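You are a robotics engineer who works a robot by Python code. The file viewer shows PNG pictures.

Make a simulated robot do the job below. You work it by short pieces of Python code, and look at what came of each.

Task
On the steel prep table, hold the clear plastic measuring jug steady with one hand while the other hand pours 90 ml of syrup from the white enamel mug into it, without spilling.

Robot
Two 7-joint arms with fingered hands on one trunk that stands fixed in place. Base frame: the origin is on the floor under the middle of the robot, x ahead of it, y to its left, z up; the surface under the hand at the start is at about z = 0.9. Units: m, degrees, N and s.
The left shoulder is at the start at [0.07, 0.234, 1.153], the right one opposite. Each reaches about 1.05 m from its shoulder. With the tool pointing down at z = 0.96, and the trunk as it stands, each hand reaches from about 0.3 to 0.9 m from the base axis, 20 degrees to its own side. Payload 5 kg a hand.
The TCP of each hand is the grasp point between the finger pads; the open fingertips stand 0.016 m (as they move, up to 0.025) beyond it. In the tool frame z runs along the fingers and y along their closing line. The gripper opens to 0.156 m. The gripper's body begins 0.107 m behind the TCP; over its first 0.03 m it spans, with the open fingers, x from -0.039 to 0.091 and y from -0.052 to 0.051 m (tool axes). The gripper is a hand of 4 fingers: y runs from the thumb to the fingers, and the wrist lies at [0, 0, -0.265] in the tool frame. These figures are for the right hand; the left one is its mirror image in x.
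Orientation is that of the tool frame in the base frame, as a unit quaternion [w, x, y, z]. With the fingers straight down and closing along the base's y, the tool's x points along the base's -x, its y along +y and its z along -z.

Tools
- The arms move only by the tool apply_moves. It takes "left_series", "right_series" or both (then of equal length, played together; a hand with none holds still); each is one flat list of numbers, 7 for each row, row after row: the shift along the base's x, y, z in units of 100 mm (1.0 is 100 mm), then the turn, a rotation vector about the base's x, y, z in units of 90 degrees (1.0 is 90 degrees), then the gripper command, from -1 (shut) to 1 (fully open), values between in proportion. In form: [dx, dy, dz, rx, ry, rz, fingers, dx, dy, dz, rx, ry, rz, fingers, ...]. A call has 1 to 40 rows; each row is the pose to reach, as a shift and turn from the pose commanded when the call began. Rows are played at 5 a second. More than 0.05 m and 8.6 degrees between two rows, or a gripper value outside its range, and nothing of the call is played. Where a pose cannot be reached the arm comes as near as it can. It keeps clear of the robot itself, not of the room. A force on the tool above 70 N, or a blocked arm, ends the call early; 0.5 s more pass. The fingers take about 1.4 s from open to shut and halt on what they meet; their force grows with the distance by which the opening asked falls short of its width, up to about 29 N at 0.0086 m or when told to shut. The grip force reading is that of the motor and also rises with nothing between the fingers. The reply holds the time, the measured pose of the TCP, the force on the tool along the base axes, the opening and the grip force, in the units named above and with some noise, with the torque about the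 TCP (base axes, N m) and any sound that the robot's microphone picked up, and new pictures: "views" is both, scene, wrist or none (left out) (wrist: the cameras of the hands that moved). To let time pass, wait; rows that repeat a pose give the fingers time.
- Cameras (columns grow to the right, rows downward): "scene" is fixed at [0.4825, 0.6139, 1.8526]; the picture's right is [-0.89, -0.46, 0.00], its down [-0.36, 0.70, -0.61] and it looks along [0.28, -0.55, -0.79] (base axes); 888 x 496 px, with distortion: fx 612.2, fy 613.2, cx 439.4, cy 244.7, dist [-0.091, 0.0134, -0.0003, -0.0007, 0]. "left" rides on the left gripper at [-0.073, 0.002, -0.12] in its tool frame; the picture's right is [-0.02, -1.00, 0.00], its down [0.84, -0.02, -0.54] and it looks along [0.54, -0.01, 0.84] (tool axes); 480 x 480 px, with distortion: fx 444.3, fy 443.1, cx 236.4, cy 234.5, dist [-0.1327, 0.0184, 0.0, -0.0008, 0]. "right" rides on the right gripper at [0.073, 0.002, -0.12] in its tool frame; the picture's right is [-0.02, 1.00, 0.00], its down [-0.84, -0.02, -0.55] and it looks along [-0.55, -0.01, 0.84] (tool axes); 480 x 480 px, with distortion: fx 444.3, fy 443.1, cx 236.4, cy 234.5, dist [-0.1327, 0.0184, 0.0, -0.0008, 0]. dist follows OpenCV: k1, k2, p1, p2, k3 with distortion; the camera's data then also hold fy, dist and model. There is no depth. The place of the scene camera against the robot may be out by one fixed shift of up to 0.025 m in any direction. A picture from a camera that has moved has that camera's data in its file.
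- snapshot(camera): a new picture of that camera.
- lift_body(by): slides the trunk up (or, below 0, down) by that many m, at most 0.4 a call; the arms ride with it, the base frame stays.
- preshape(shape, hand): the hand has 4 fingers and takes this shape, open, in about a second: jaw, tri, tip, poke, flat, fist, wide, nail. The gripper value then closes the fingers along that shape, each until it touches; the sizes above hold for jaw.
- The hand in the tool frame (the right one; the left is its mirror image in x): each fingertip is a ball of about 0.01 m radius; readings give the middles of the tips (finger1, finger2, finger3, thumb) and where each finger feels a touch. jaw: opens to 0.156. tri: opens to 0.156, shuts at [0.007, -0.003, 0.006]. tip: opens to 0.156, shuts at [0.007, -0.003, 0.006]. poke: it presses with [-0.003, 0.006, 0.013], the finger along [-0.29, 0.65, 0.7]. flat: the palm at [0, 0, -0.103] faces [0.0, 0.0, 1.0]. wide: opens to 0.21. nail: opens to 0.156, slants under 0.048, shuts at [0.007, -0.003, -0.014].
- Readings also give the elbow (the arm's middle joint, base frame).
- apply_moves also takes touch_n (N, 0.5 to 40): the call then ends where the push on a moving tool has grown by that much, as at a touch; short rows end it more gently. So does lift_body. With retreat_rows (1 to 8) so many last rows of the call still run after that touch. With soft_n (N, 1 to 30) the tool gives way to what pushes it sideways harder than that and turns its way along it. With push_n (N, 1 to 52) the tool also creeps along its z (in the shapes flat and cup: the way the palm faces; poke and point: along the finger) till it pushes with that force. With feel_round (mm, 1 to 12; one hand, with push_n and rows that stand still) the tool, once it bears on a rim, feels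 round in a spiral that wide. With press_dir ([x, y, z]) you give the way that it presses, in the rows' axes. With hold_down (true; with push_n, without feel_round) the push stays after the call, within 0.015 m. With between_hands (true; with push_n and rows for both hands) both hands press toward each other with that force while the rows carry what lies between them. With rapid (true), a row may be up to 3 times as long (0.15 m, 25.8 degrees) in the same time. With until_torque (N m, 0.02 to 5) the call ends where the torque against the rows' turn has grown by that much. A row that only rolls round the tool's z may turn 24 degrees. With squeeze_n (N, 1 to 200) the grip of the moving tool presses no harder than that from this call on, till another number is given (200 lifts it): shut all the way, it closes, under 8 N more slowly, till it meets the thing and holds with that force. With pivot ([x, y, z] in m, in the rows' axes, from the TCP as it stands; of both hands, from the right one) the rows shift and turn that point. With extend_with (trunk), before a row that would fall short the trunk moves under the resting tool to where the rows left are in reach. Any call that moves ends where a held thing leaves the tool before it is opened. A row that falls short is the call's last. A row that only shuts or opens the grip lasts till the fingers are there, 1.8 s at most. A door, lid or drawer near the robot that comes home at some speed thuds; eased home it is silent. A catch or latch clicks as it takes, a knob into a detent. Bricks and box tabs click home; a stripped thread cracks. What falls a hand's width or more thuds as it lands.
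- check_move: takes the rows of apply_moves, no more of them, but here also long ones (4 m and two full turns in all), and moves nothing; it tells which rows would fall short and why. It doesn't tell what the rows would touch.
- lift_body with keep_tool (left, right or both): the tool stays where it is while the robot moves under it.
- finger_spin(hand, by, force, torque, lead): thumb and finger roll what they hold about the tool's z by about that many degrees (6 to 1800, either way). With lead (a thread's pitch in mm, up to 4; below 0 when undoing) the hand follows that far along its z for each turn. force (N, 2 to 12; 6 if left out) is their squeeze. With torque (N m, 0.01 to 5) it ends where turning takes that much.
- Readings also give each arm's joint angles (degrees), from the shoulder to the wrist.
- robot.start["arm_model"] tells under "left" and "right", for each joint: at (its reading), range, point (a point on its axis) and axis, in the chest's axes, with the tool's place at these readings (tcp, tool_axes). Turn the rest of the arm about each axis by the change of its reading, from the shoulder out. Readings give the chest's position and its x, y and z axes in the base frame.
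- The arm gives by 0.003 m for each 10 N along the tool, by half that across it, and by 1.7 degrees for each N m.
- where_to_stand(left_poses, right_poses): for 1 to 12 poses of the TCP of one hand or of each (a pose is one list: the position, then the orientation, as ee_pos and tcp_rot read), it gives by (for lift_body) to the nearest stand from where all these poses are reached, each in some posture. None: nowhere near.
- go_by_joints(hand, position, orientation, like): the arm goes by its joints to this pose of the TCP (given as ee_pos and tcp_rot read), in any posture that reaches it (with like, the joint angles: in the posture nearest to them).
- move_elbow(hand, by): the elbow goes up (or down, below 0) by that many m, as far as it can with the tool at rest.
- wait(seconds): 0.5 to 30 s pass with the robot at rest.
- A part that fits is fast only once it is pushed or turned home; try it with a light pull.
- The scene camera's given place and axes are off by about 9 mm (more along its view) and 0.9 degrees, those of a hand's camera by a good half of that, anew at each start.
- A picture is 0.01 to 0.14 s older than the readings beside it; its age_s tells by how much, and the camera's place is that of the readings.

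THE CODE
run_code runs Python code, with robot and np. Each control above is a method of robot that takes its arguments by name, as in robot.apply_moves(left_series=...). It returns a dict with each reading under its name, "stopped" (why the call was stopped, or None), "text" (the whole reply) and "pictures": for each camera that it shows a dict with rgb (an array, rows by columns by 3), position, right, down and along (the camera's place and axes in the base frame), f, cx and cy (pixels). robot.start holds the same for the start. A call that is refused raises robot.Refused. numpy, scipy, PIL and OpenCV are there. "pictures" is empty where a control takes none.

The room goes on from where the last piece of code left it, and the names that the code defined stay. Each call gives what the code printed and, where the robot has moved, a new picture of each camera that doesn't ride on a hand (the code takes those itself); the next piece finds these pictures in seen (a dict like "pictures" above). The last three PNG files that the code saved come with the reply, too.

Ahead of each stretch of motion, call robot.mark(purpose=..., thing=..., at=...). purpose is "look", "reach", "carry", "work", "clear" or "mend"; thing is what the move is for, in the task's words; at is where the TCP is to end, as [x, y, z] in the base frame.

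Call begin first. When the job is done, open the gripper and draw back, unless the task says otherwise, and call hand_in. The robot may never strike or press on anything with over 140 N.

Request:
begin()

```text
The code runs in /workdir/runs/start0.
time_s: 0.0
left_ee_pos: [0.4456, 0.296, 1.2656]
left_tcp_rot: [0.0, -0.001, 1.0, 0.0]
left_ft_force: [0.9, -0.8, 0.3]
left_wrist_torque: [0.0, 0.04, 0.01]
left_finger_gap: 0.1557
left_gripper_force: 0.1
left_shape: jaw
left_fingertips: [[-0.0221, 0.0875, 0.0063], [0.0222, 0.0873, 0.0063], [0.0215, -0.0874, 0.0057], [-0.0219, -0.0884, 0.0057]]
left_joint angles: [0.0, 129.1, 28.1, 96.6, -45.6, 106.8, -66.2]
left_elbow: [0.0985, 0.4957, 1.3857]
right_ee_pos: [0.5158, -0.144, 1.3397]
right_tcp_rot: [0.0, 0.0, 1.0, 0.0]
right_ft_force: [-0.5, -0.2, 0.3]
right_wrist_torque: [0.03, 0.0, 0.01]
right_finger_gap: 0.1558
right_gripper_force: 0.0
right_shape: jaw
right_fingertips: [[0.0224, 0.0869, 0.006], [-0.0217, 0.086, 0.0072], [-0.0223, -0.087, 0.006], [0.0223, -0.0862, 0.006]]
right_joint angles: [-28.9, 146.7, 61.2, 72.8, -45.6, 113.3, 125.9]
right_elbow: [0.2336, -0.4043, 1.4147]
trunk travel left (down, up): [-0.539, 0.401]
chest position: [-0.0005, 0.0, 1.1531]
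chest axes: [[1.0, 0.0, -0.0001], [0.0, 1.0, -0.0001], [0.0001, 0.0001, 1.0]]
at 0 s; pictures: scene
```

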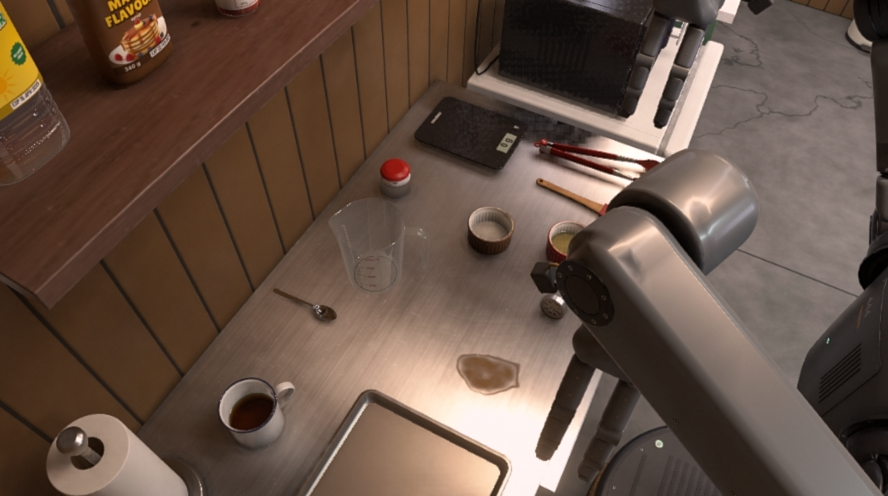

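```python
import cv2, json
from PIL import Image
print(robot.start.keys())
print(robot.start['text'])
print(robot.start['arm_model'])
P={}
for c in ['scene','left','right']:
    r=robot.snapshot(camera=c)
    print(r['text'])
    p=r['pictures'][c]
    P[c]=p
    print({k:v for k,v in p.items() if k!='rgb'})
Image.fromarray(P['scene']['rgb']).resize((1776,992),Image.LANCZOS).save('s.png')
Image.fromarray(P['left']['rgb']).resize((960,960),Image.LANCZOS).save('l.png')
Image.fromarray(P['right']['rgb']).resize((960,960),Image.LANCZOS).save('r.png')
```

```text
dict_keys(['stopped', 'text', 'time_s', 'left_ee_pos', 'left_tcp_rot', 'left_ft_force', 'left_wrist_torque', 'left_finger_gap', 'left_gripper_force', 'left_shape', 'left_fingertips', 'left_joint angles', 'left_elbow', 'right_ee_pos', 'right_tcp_rot', 'right_ft_force', 'right_wrist_torque', 'right_finger_gap', 'right_gripper_force', 'right_shape', 'right_fingertips', 'right_joint angles', 'right_elbow', 'trunk travel left (down, up)', 'chest position', 'chest axes', 'pictures', 'arm_model'])
time_s: 0.0
left_ee_pos: [0.4456, 0.296, 1.2656]
left_tcp_rot: [0.0, -0.001, 1.0, 0.0]
left_ft_force: [0.9, -0.8, 0.3]
left_wrist_torque: [0.0, 0.04, 0.01]
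left_finger_gap: 0.1557
left_gripper_force: 0.1
left_shape: jaw
left_fingertips: [[-0.0221, 0.0875, 0.0063], [0.0222, 0.0873, 0.0063], [0.0215, -0.0874, 0.0057], [-0.0219, -0.0884, 0.0057]]
left_joint angles: [0.0, 129.1, 28.1, 96.6, -45.6, 106.8, -66.2]
left_elbow: [0.0985, 0.4957, 1.3857]
right_ee_pos: [0.5158, -0.144, 1.3397]
right_tcp_rot: [0.0, 0.0, 1.0, 0.0]
right_ft_force: [-0.5, -0.2, 0.3]
right_wrist_torque: [0.03, 0.0, 0.01]
right_finger_gap: 0.1558
right_gripper_force: 0.0
right_shape: jaw
right_fingertips: [[0.0224, 0.0869, 0.006], [-0.0217, 0.086, 0.0072], [-0.0223, -0.087, 0.006], [0.0223, -0.0862, 0.006]]
right_joint angles: [-28.9, 146.7, 61.2, 72.8, -45.6, 113.3, 125.9]
right_elbow: [0.2336, -0.4043, 1.4147]
trunk travel left (down, up): [-0.539, 0.401]
chest position: [-0.0005, 0.0, 1.1531]
chest axes: [[1.0, 0.0, -0.0001], [0.0, 1.0, -0.0001], [0.0001, 0.0001, 1.0]]
{'left': {'at': [-0.05, 129.14, 28.11, 96.64, -45.65, 106.81, -66.2], 'range': [[-66.0, 170.0], [-23.0, 147.0], [-147.0, 147.0], [2.0, 144.0], [-164.0, 164.0], [-115.0, 115.0], [-172.0, 172.0]], 'point': [[0.0699, 0.1569, 0.0001], [0.0699, 0.2335, 0.0001], [0.0699, 0.3153, 0.0667], [0.099, 0.4963, 0.2339], [0.2208, 0.4684, 0.295], [0.4454, 0.2956, 0.3782], [0.4454, 0.2956, 0.3232]], 'axis': [[0.0, -1.0, -0.0001], [1.0, 0.0, -0.0007], [-0.0004, -0.7755, -0.6313], [0.4707, 0.5568, -0.6844], [-0.8763, 0.3852, -0.2894], [0.4023, 0.9155, 0.0001], [-0.0002, 0.0, 1.0]], 'slides': [False, False, False, False, False, False, False], 'tcp': [0.4454, 0.2956, 0.1136], 'tool_axes': [[-1.0, -0.0013, -0.0003], [-0.0013, 1.0, 0.0], [0.0002, 0.0, -1.0]]}, 'right': {'at': [-28.94, 146.68, 61.25, 72.82, -45.57, 113.3, 125.9], 'range': [[-66.0, 170.0], [-23.0, 147.0], [-147.0, 147.0], [2.0, 144.0], [-164.0, 164.0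], [-115.0, 115.0], [-172.0, 172.0]], 'point': [[0.0699, -0.1571, 0.0001], [0.0699, -0.2337, 0.0001], [0.1125, -0.2916, 0.0772], [0.2334, -0.4027, 0.2632], [0.3404, -0.3543, 0.3379], [0.5145, -0.1448, 0.4518], [0.5146, -0.1448, 0.3968]], 'axis': [[0.0, -1.0, -0.0001], [-0.8752, 0.0, 0.4838], [0.4043, -0.5494, 0.7312], [-0.6394, 0.4019, 0.6555], [0.7442, 0.5376, 0.3963], [-0.5855, 0.8107, -0.0003], [0.0009, 0.0003, -1.0]], 'slides': [False, False, False, False, False, False, False], 'tcp': [0.5148, -0.1447, 0.1872], 'tool_axes': [[-1.0, 0.0012, -0.0009], [0.0012, 1.0, 0.0003], [0.0009, 0.0003, -1.0]]}}
taken
{'position': array([0.4825, 0.6139, 1.8526]), 'right': array([-0.8888, -0.4583,  0.    ]), 'down': array([-0.3618,  0.7016, -0.6139]), 'along': array([ 0.2813, -0.5456, -0.7894]), 'f': 612.2, 'cx': 439.4, 'cy': 244.7, 'fy': 613.2, 'dist': array([-0.091 ,  0.0134, -0.0003, -0.0007,  0.    ]), 'model': 'radial', 'age_s': 0.023}
taken
{'position': array([0.5189, 0.2977, 1.3856]), 'right': array([ 2.610e-02, -9.997e-01, -1.000e-04]), 'down': array([-0.8377, -0.022 ,  0.5457]), 'along': array([-0.5455, -0.0142, -0.838 ]), 'f': 444.3, 'cx': 236.4, 'cy': 234.5, 'fy': 443.1, 'dist': array([-0.1327,  0.0184,  0.    , -0.0008,  0.    ]), 'model': 'radial', 'age_s': 0.022}
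taken
{'position': array([ 0.442 , -0.1424,  1.4601]), 'right': array([ 2.600e-02,  9.997e-01, -4.000e-04]), 'down': array([ 0.8374, -0.0216,  0.5462]), 'along': array([ 0.546 , -0.0146, -0.8377]), 'f': 444.3, 'cx': 236.4, 'cy': 234.5, 'fy': 443.1, 'dist': array([-0.1327,  0.0184,  0.    , -0.0008,  0.    ]), 'model': 'radial', 'age_s': 0.017}
at 0 s; pictures: s.png, l.png, r.png
```

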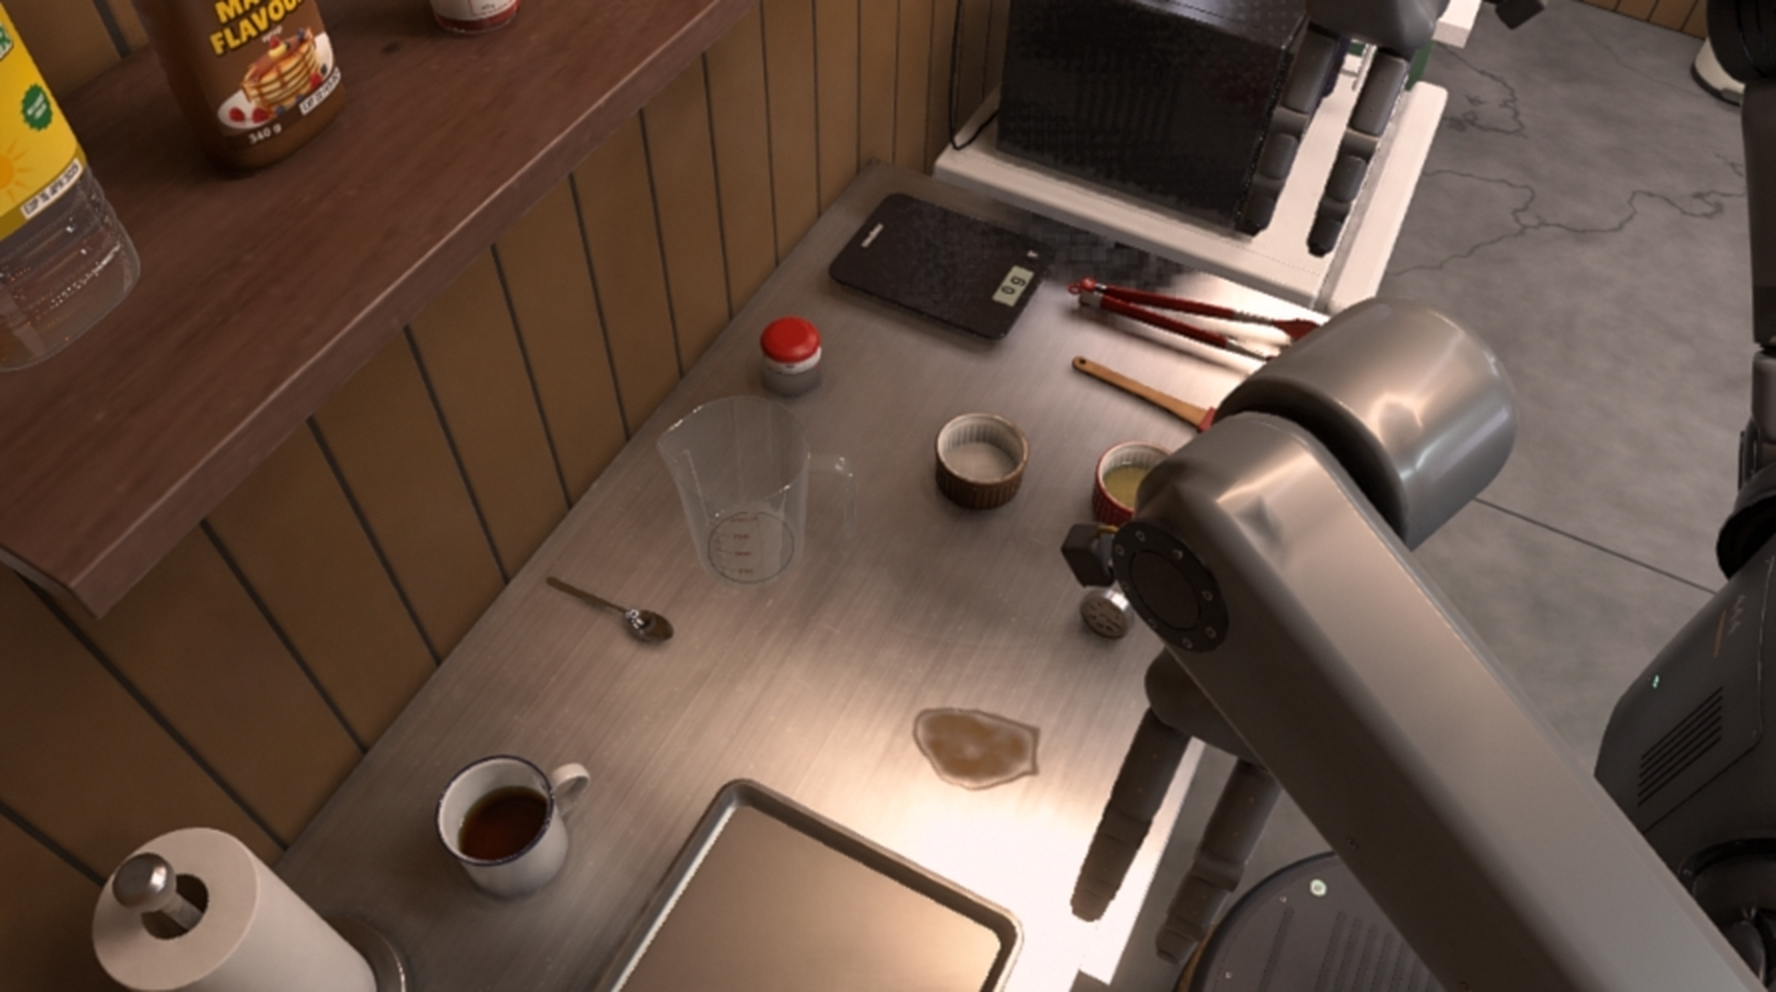

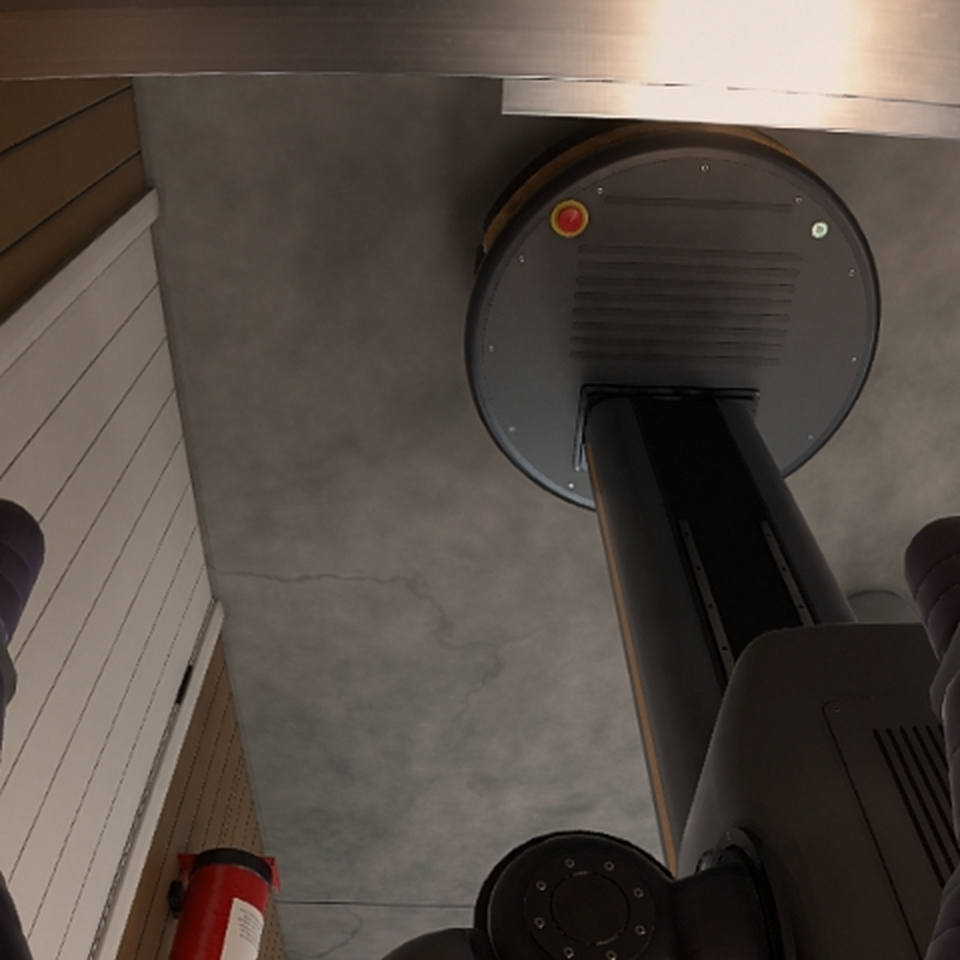

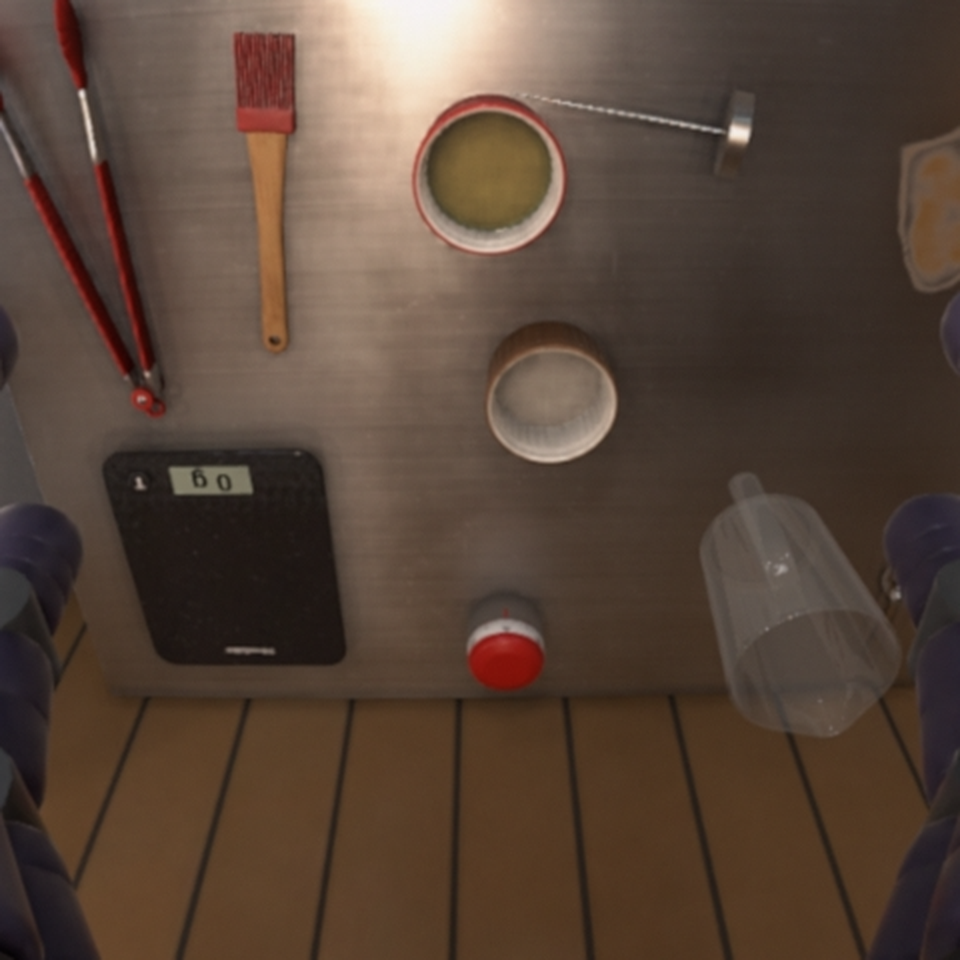

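```python
from scipy.spatial.transform import Rotation as Rot
from scipy.optimize import least_squares
def KM(p): return np.array([[p['f'],0,p['cx']],[0,p['fy'],p['cy']],[0,0,1.]])
def RM(p): return np.array([p['right'],p['down'],p['along']])
def ray(p,u,v):
    n=cv2.undistortPointsIter(np.array([[[u,v]]],float),KM(p),np.array(p['dist']),None,None,(3,50,1e-9))[0,0]
    d=RM(p).T@np.array([n[0],n[1],1]); return d/np.linalg.norm(d)
def onz(p,u,v,z):
    d=ray(p,u,v); o=np.array(p['position']); return o+d*(z-o[2])/d[2]
def proj(p,X):
    X=np.atleast_2d(np.array(X,float)); C=(X-p['position'])@RM(p).T
    x=C[:,0]/C[:,2]; y=C[:,1]/C[:,2]; k1,k2,p1,p2,k3=p['dist']; r2=x*x+y*y
    s=1+k1*r2+k2*r2*r2
    xd=x*s+2*p1*x*y+p2*(r2+2*x*x); yd=y*s+p1*(r2+2*y*y)+2*p2*x*y
    return np.c_[p['f']*xd+p['cx'],p['fy']*yd+p['cy']]
def tri(obs):
    A=np.zeros((3,3));b=np.zeros(3)
    for p,u,v in obs:
        d=ray(p,u,v);M=np.eye(3)-np.outer(d,d);A+=M;b+=M@p['position']
    X=np.linalg.solve(A,b)
    return X,[np.round(proj(p,X)[0]-[u,v],1) for p,u,v in obs]
def crop(p,x0,y0,x1,y1,s,name,gain=1.0,pts=None,grid=10,img=None):
    im=(p['rgb'] if img is None else img)[y0:y1,x0:x1].astype(np.float32)
    im=cv2.resize(im,None,fx=s,fy=s,interpolation=cv2.INTER_CUBIC)
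    im=np.clip(im*gain,0,255).astype(np.uint8).copy()
    if grid:
        for x in range((x0+grid-1)//grid*grid,x1,grid):
            X=int((x-x0+.5)*s); cv2.line(im,(X,0),(X,8),(255,255,0),1); cv2.putText(im,str(x),(X-12,20),0,0.4,(255,255,0),1)
        for y in range((y0+grid-1)//grid*grid,y1,grid):
            Y=int((y-y0+.5)*s); cv2.line(im,(0,Y),(8,Y),(255,255,0),1); cv2.putText(im,str(y),(10,Y+4),0,0.4,(255,255,0),1)
    if pts is not None:
        for q in pts:
            cv2.circle(im,(int((q[0]-x0+.5)*s),int((q[1]-y0+.5)*s)),1,(0,255,0),-1)
    Image.fromarray(im).save(name); return im
def avg(cam,n=8):
    ps=[robot.snapshot(camera=cam)['pictures'][cam] for i in range(n)]
    p=dict(ps[-1]); p['rgb']=np.mean([q['rgb'].astype(float) for q in ps],0); return p
S0=avg('scene'); R0=avg('right')
crop(S0,315,185,445,305,8,'a.png',1.5)
crop(S0,205,365,310,460,10,'b.png',1.5)
crop(R0,335,225,465,380,7,'c.png',2.0);
print(onz(S0,252,416,0.9), onz(S0,375,273,0.9))
print(tri([(S0,395.5,170),(R0,252.5,330)]))
print(tri([(S0,541,181),(R0,137,170)]))
print(tri([(S0,541,142.5),(R0,71,199.5)]))
print(tri([(S0,490.5,222),(R0,275.5,201.5)]))
print(tri([(S0,507,142.5),(R0,105,240)]))
```

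```text
[0.93214816 0.41216903 0.9       ] [0.8997288  0.07231868 0.9       ]
(array([ 0.96521269, -0.13274163,  0.95308537]), [array([1.5, 3.2]), array([-1.5,  4.2])])
(array([ 0.6994481 , -0.2874314 ,  0.90756697]), [array([1.8, 2.2]), array([-1. ,  4.3])])
(array([ 0.73969221, -0.38881686,  0.91546903]), [array([1.9, 2.9]), array([-1.6,  5.1])])
(array([ 0.73433038, -0.10042847,  0.94817251]), [array([2.8, 3.4]), array([-1.6,  6.1])])
(array([ 0.80728164, -0.3507833 ,  0.91835181]), [array([1.5, 2.6]), array([-1.5,  4.2])])
at 0 s; pictures: a.png, b.png, c.png
```

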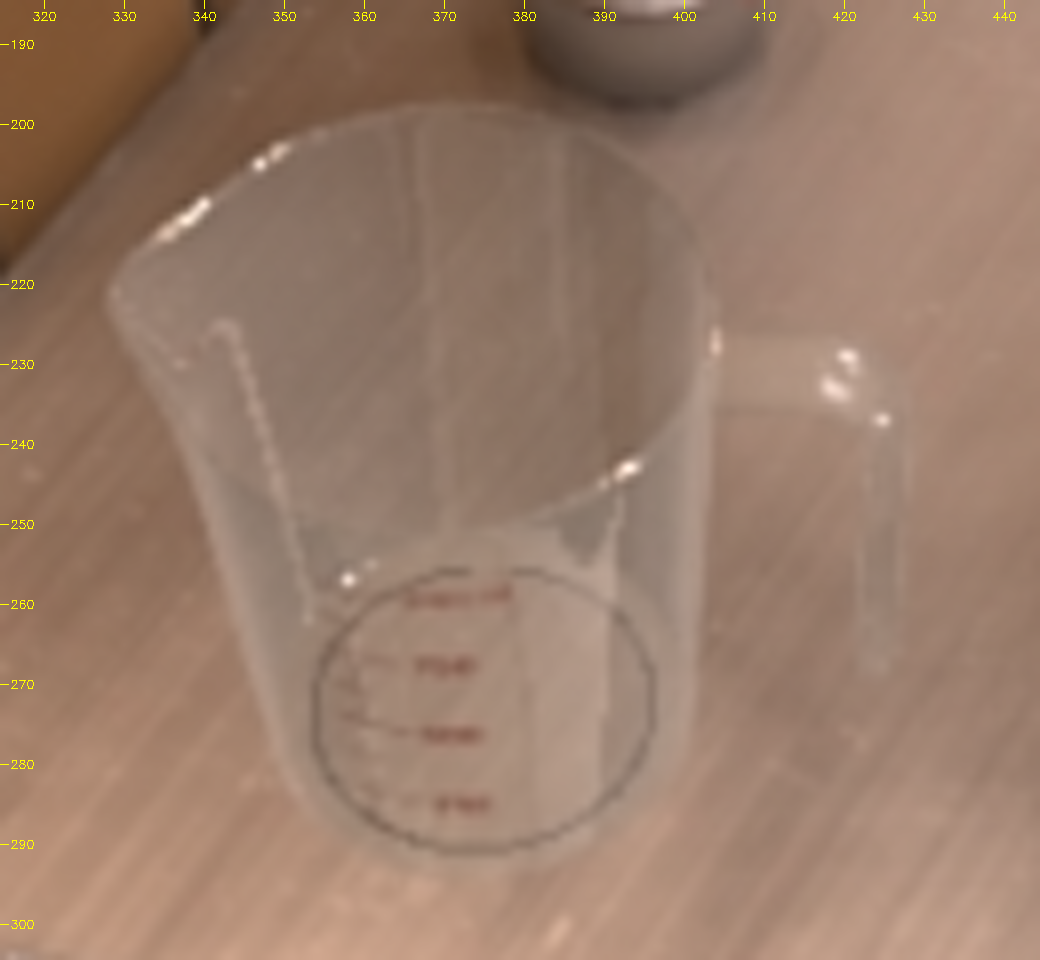

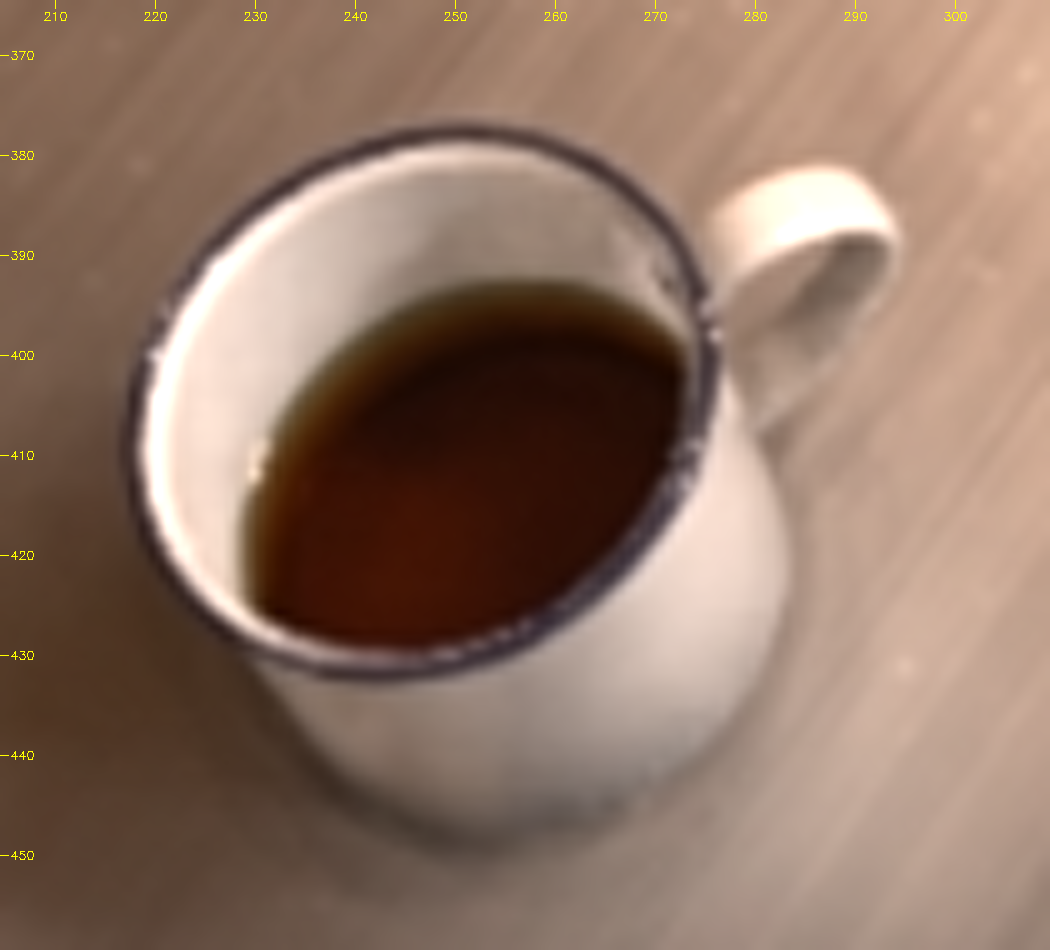

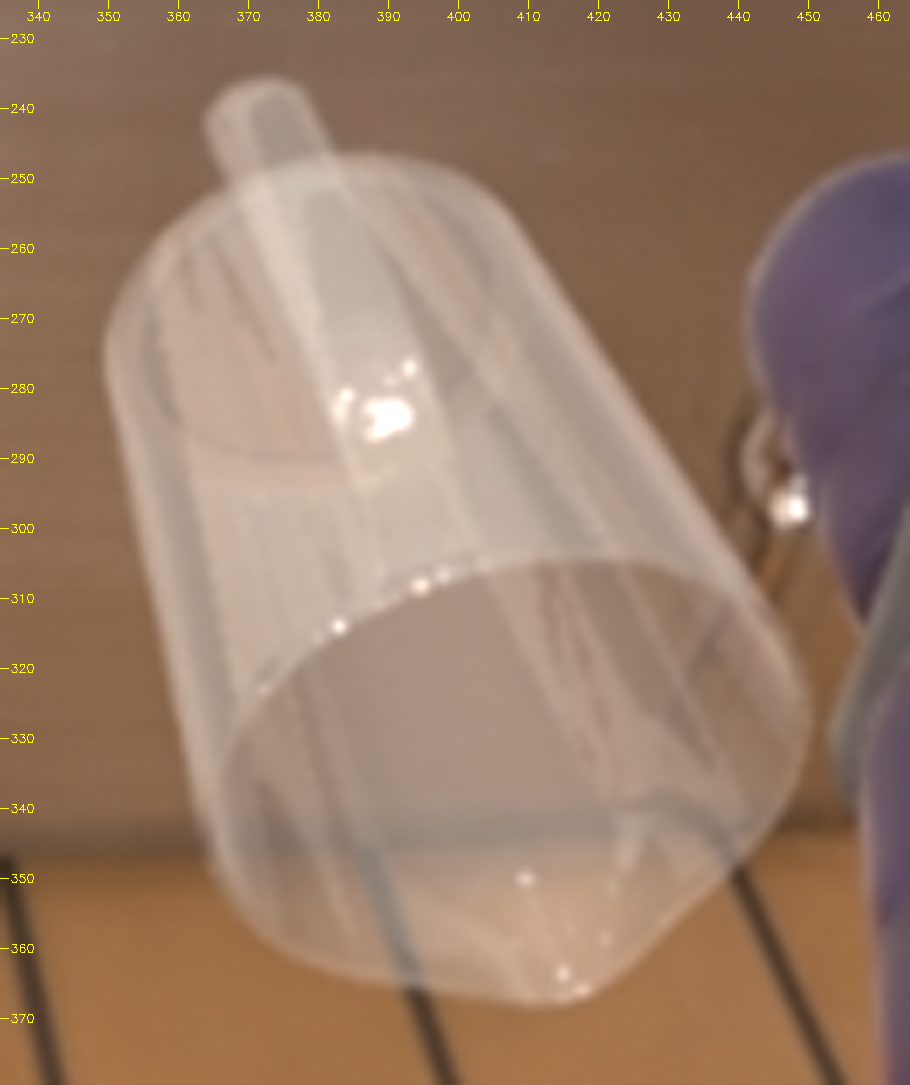

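```python
def Rq(q): return Rot.from_quat([q[1],q[2],q[3],q[0]])
def tips(r,h):
    return np.array(r[h+'_ee_pos'])+Rq(r[h+'_tcp_rot']).apply(np.array(r[h+'_fingertips']))
st=robot.start
tl=tips(st,'left');tr=tips(st,'right')
print(tl,proj(S0,tl));print(tr,proj(S0,tr))
crop(S0,520,380,640,496,8,'a.png',1.8,pts=proj(S0,tl))
crop(S0,600,30,720,140,8,'b.png',1.8,pts=proj(S0,tr))
crop(R0,0,0,480,480,2,'c.png',1.5,pts=proj(R0,tr),grid=40);
print(proj(R0,tr))
```

```text
[[0.46752496 0.38354402 1.2593    ]
 [0.42322544 0.38325543 1.2593    ]
 [0.42427484 0.20855717 1.2599    ]
 [0.46767676 0.20764398 1.2599    ]] [[560.85305938 457.66689704]
 [603.76919745 477.48078675]
 [652.55363167 335.06960155]
 [615.76012954 319.29983443]]
[[ 0.4934 -0.0571  1.3337]
 [ 0.5375 -0.058   1.3325]
 [ 0.5381 -0.231   1.3337]
 [ 0.4935 -0.2302  1.3337]] [[669.4839324  123.78476506]
 [636.61005887 113.46115795]
 [667.33690183  45.61821916]
 [696.89307315  54.64898365]]
[[509.14312186 147.06486213]
 [471.25244838 257.2927642 ]
 [  5.74118156 270.1778668 ]
 [-32.215583   160.06264985]]
at 0 s; pictures: a.png, b.png, c.png
```

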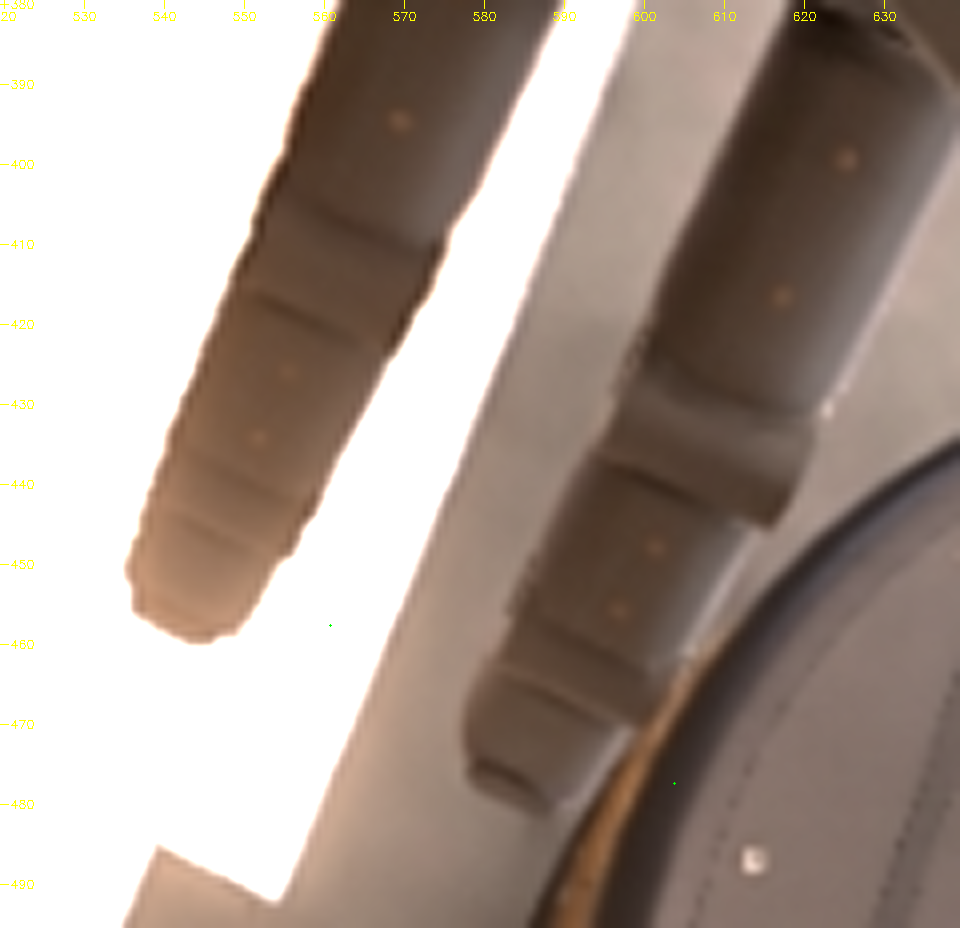

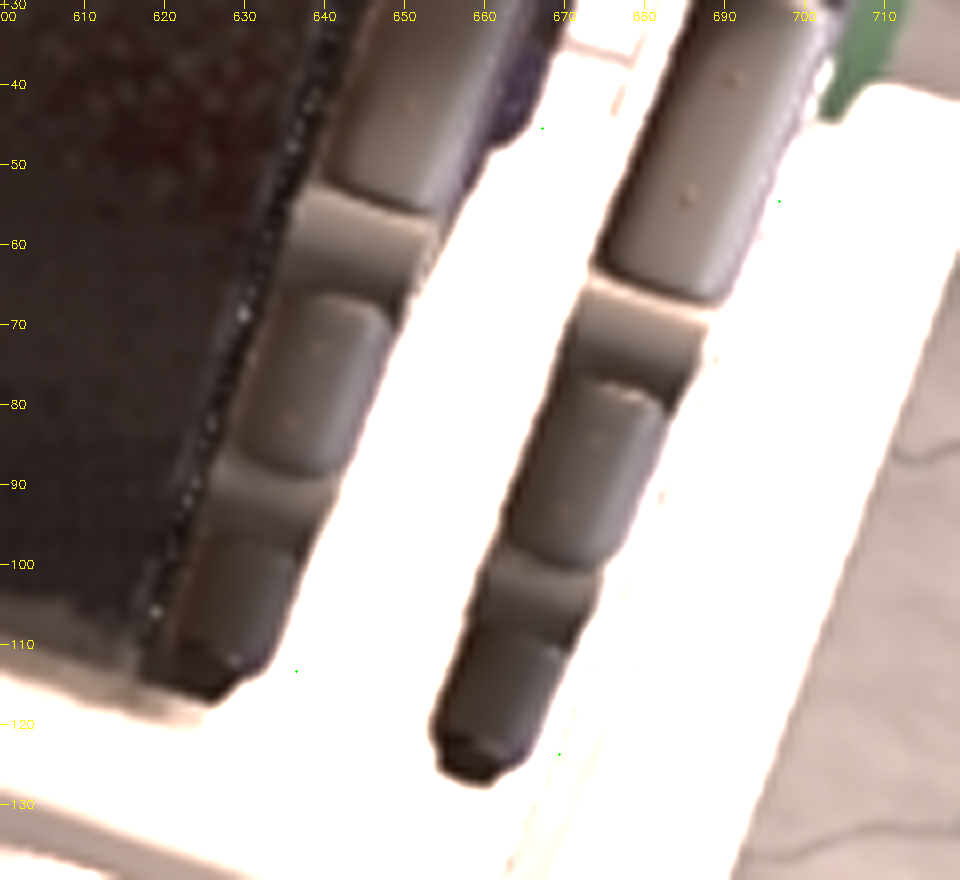

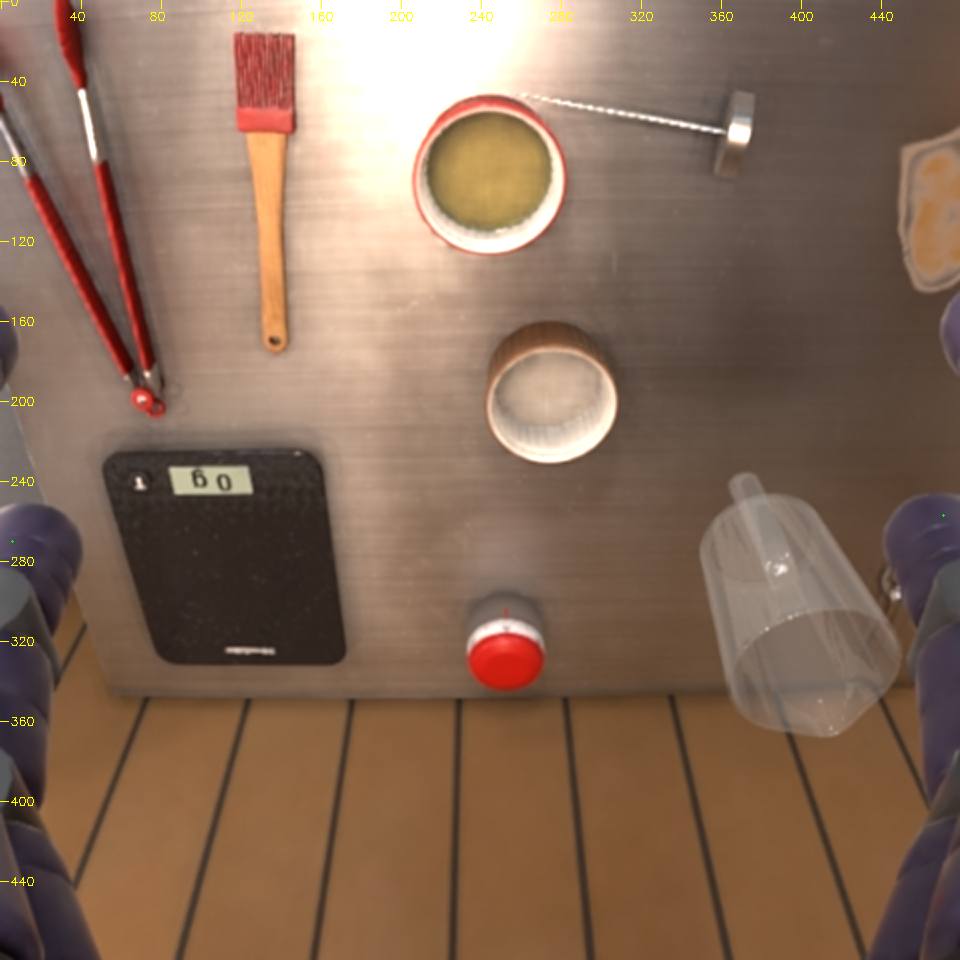

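```python
def adj(p,d):
    q=dict(p); R=Rot.from_rotvec(d[3:6])
    q['position']=np.array(p['position'])+d[:3]
    for k in ['right','down','along']: q[k]=R.apply(p[k])
    return q
lm=[((395.3,169.3),(252.7,330.3)),((541,181),(137,170)),((541.5,142.5),(71,199.5)),((490.5,222),(275.7,201.5)),((507,142.5),(105,240)),((436,117.5),(125,325))]
tp=[(tl[0],(545.5,450.5)),(tl[1],(588,471)),(tr[0],(660.5,119)),(tr[1],(626.5,109))]
X0=np.array([tri([(S0,*a),(R0,*b)])[0] for a,b in lm])
def f(x):
    S=adj(S0,x[:6]);R=adj(R0,x[6:12]);X=x[12:].reshape(-1,3)
    r=[x[:3]/0.015,x[3:6]/np.radians(0.6),x[6:9]/0.003,x[9:12]/np.radians(0.35)]
    for (a,b),Y in zip(lm,X): r+= [(proj(S,Y)[0]-a)/0.7,(proj(R,Y)[0]-b)/0.7]
    for Y,a in tp: r.append((proj(S,Y)[0]-a)/1.5)
    return np.concatenate(r)
so=least_squares(f,np.r_[np.zeros(12),X0.ravel()])
print(so.x[:12].round(4),so.x[12:].reshape(-1,3).round(4),so.fun.round(1))
dS=so.x[:6]; S=adj(S0,dS); R=adj(R0,so.x[6:12])
crop(S0,410,90,600,270,5,'a.png',1.3,pts=[a for a,b in lm],grid=20)
def circ(c,r,z,n=72):
    a=np.linspace(0,2*np.pi,n,endpoint=False); return np.c_[c[0]+r*np.cos(a),c[1]+r*np.sin(a),np.full(n,z)]
def cpix(x0,y0,s,l): return [(x0+u/s-.5,y0+v/s-.5) for u,v in l]
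jr_s=cpix(315,185,8,[(330,130),(400,107),(480,103),(560,116),(640,160),(690,225),(704,300),(690,385),(630,465),(540,512),(440,530),(330,520),(250,488)])
jr_r=cpix(335,225,7,[(222,780),(265,688),(340,627),(420,587),(520,563),(620,560),(720,585),(785,645),(808,720),(790,800),(215,850),(260,930),(330,968)])
jb_s=cpix(315,185,8,[(313,700),(335,635),(400,585),(460,570),(540,573),(620,620),(654,700),(635,780),(570,835),(480,855),(390,835),(335,780)])
def cres(p,pix,c,r,z):
    return np.array([np.linalg.norm(onz(p,u,v,z)[:2]-c)-r for u,v in pix])
g=least_squares(lambda x:np.r_[cres(S,jr_s,x[:2],x[2],x[3]),cres(R,jr_r,x[:2],x[2],x[3])],[0.9,0.07,0.055,1.05])
print('jug rim',g.x,g.fun.round(4))
for z in [0.89,0.9,0.91]:
    g2=least_squares(lambda x:cres(S,jb_s,x[:2],x[2],z),[0.9,0.07,0.04]);print(z,g2.x)
mr_s=cpix(205,365,10,[(132,450),(155,350),(220,245),(320,172),(450,131),(560,148),(660,215),(708,330),(690,460),(620,565),(510,640),(380,675),(250,650),(160,555)])
for z in [0.97,0.98,0.99,1.0]:
    g2=least_squares(lambda x:cres(S,mr_s,x[:2],x[2],z),[0.9,0.4,0.04]);print(z,g2.x,g2.fun.std())
```

```text
[-0.0141 -0.002  -0.0025  0.001   0.0056  0.0057 -0.0006 -0.0003  0.0006
 -0.0003 -0.0007 -0.0032] [[ 0.9545 -0.1321  0.9557]
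 [ 0.6909 -0.2856  0.9102]
 [ 0.7287 -0.3843  0.9205]
 [ 0.725  -0.0998  0.9497]
 [ 0.797  -0.3475  0.922 ]
 [ 0.9746 -0.349   0.9194]] [-0.9 -0.1 -0.2  0.1  0.5  0.5 -0.2 -0.1  0.2 -0.1 -0.1 -0.5 -0.  -0.
  0.  -0.  -0.7 -0.9  0.2 -0.7  0.2  0.4 -0.1  0.3  0.4  0.4 -0.1  0.4
 -0.1 -0.3  0.1 -0.2  0.1  0.4 -0.1  0.3 -0.   0.2  0.  -0.1 -0.3  0.1
  0.6 -0.2]
jug rim [0.88149038 0.07581686 0.05889872 1.04707   ] [-0.0024 -0.0008 -0.0002  0.001   0.001   0.0004 -0.0005  0.0012  0.0027
  0.002   0.0009  0.0004  0.0004 -0.0009  0.0008  0.0001 -0.0005 -0.0017
 -0.0022 -0.0018 -0.002  -0.0009  0.0008  0.      0.001   0.0011]
0.89 [0.88549492 0.07095714 0.04173623]
0.9 [0.88115045 0.07659152 0.0413015 ]
0.91 [0.87680598 0.08222589 0.04086678]
0.97 [0.89773019 0.41796452 0.04401385] 0.00037013448793243837
0.98 [0.89285176 0.42016805 0.04351373] 0.00036592867278619666
0.99 [0.88797334 0.42237159 0.0430136 ] 0.00036172285763993507
1.0 [0.88309491 0.42457512 0.04251347] 0.0003575170424937076
at 0 s; pictures: a.png
```

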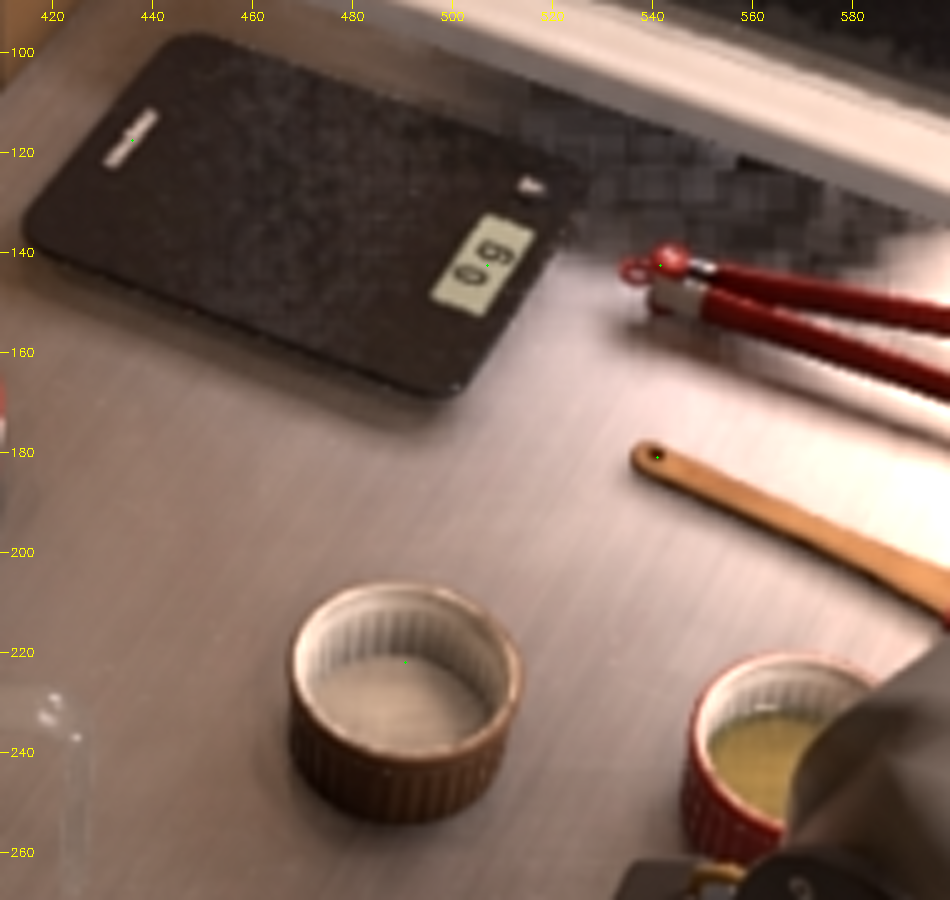

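```python
np.set_printoptions(precision=4,suppress=True,linewidth=150)
print('jug handle corner',tri([(S,423,233),(R,390,284)]))
print('jug handle low',tri([(S,424,272),(R,371,240)]))
print('spout',tri([(S,328.5,221),(R,415,367)]))
print('wall',onz(R,200,348,0.9),onz(R,340,347,0.9),onz(S,182,376,0.9),onz(S,340,188,0.9))
for z in [1.25,1.3,1.35,1.4,1.45,1.5]:
    print('shelf',z,onz(S,46,300,z),onz(S,370,0,z),onz(S,0,273,z),'back edge',onz(S,40,40,z), 'bottle w',np.linalg.norm(onz(S,105,78,z)-onz(S,172,50,z)))
# mug
ml_s=cpix(205,365,10,[(243,560),(255,480),(300,395),(380,322),(450,290),(530,280),(610,290),(680,335)])
mb_s=cpix(205,365,10,[(330,765),(400,815),(480,833),(570,820),(650,783),(720,725),(770,650),(790,565)])
for z in [0.975,0.98,0.985,0.99]:
    c=least_squares(lambda x:cres(S,mr_s,x[:2],x[2],z),[0.9,0.4,0.04]).x
    gl=least_squares(lambda x:cres(S,ml_s,c[:2],x[0],x[1]),[0.04,0.95])
    gb=least_squares(lambda x:cres(S,mb_s,c[:2],x[0],x[1]),[0.04,0.9])
    print(z,c,'liq',gl.x,gl.fun.std(),'bot',gb.x,gb.fun.std())
    for zz in [z-0.012,z-0.025]:
        h=onz(S,289,384.5,zz)[:2]-c[:2]; print('   handle',np.degrees(np.arctan2(h[1],h[0])),np.linalg.norm(h))
print('tray',onz(S,370,390,0.92),onz(S,510,462,0.92),onz(S,305,494,0.92))
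print('towel base',onz(S,203,485,0.91),onz(S,175,458,0.91))
for z in [1.13,1.15,1.18]: print('towel top',z,onz(S,88,456,z),onz(S,129,445,z))
print('red ram',onz(R,245,87,0.95),'therm',onz(R,368,62,0.92),'spoon',onz(S,325,313,0.905))
crop(S0,0,0,444,330,3,'a.png',1.6,grid=40)
crop(S0,0,330,340,496,4,'b.png',1.4,grid=20);
```

```text
jug handle corner (array([0.7965, 0.0406, 1.0341]), [array([-1. , -1.4]), array([ 0.7, -2.3])])
jug handle low (array([0.7971, 0.0443, 0.9274]), [array([-2.2, -2.9]), array([ 1.3, -4.4])])
spout (array([0.9472, 0.1014, 1.0453]), [array([-0.5, -1. ]), array([ 0.4, -1.3])])
wall [ 1.0543 -0.2277  0.9   ] [1.061  0.0298 0.9   ] [1.0621 0.4156 0.9   ] [ 1.0606 -0.0761  0.9   ]
shelf 1.25 [1.0578 0.4934 1.25  ] [ 1.0542 -0.2408  1.25  ] [1.1442 0.495  1.25  ] back edge [1.5191 0.1247 1.25  ] bottle w 0.11781018428691542
shelf 1.3 [1.0087 0.5033 1.3   ] [ 1.0054 -0.1698  1.3   ] [1.0879 0.5047 1.3   ] back edge [1.4315 0.1653 1.3   ] bottle w 0.10799355412483178
shelf 1.35 [0.9596 0.5131 1.35  ] [ 0.9566 -0.0987  1.35  ] [1.0316 0.5145 1.35  ] back edge [1.344  0.2059 1.35  ] bottle w 0.09817692396274805
shelf 1.4 [0.9105 0.523  1.4   ] [ 0.9078 -0.0277  1.4   ] [0.9753 0.5242 1.4   ] back edge [1.2564 0.2465 1.4   ] bottle w 0.08836029380066442
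shelf 1.45 [0.8614 0.5329 1.45  ] [0.859  0.0434 1.45  ] [0.9189 0.5339 1.45  ] back edge [1.1689 0.2871 1.45  ] bottle w 0.07854366363858083
shelf 1.5 [0.8123 0.5428 1.5   ] [0.8101 0.1144 1.5   ] [0.8626 0.5437 1.5   ] back edge [1.0813 0.3277 1.5   ] bottle w 0.06872703347649704
0.975 [0.8953 0.4191 0.0438] liq [0.0393 0.9305] 0.00016322916617789017 bot [0.0423 0.9036] 0.0003156438119405304
   handle -118.23213585656835 0.06912414483337935
   handle -112.6177026311995 0.0700032274646209
0.98 [0.8929 0.4202 0.0435] liq [0.0391 0.9358] 0.0001622964864227167 bot [0.0421 0.909 ] 0.00031384023974919605
   handle -118.20202366593158 0.06873204902764095
   handle -112.55654374604637 0.06961657684375587
0.985 [0.8904 0.4213 0.0433] liq [0.0389 0.941 ] 0.0001613638069410132 bot [0.0418 0.9144] 0.00031203666559627175
   handle -118.17156595333049 0.06833997242888977
   handle -112.49470178801914 0.06923000643386353
0.99 [0.888  0.4224 0.043 ] liq [0.0386 0.9463] 0.00016043112775925987 bot [0.0416 0.9198] 0.0003102330892888631
   handle -118.14075675636717 0.06794791537006553
   handle -112.43216539716148 0.06884351758642342
tray [0.759  0.2912 0.92  ] [0.5087 0.2935 0.92  ] [0.7575 0.4793 0.92  ]
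towel base [0.905  0.5421 0.91  ] [0.9711 0.5312 0.91  ]
towel top 1.13 [0.9494 0.6015 1.13  ] [0.9144 0.5659 1.13  ]
towel top 1.15 [0.936  0.6018 1.15  ] [0.902  0.5672 1.15  ]
towel top 1.18 [0.916  0.6022 1.18  ] [0.8834 0.5691 1.18  ]
red ram [ 0.5735 -0.1371  0.95  ] therm [0.5531 0.0104 0.92  ] spoon [0.913  0.1969 0.905 ]
at 0 s; pictures: a.png, b.png
```

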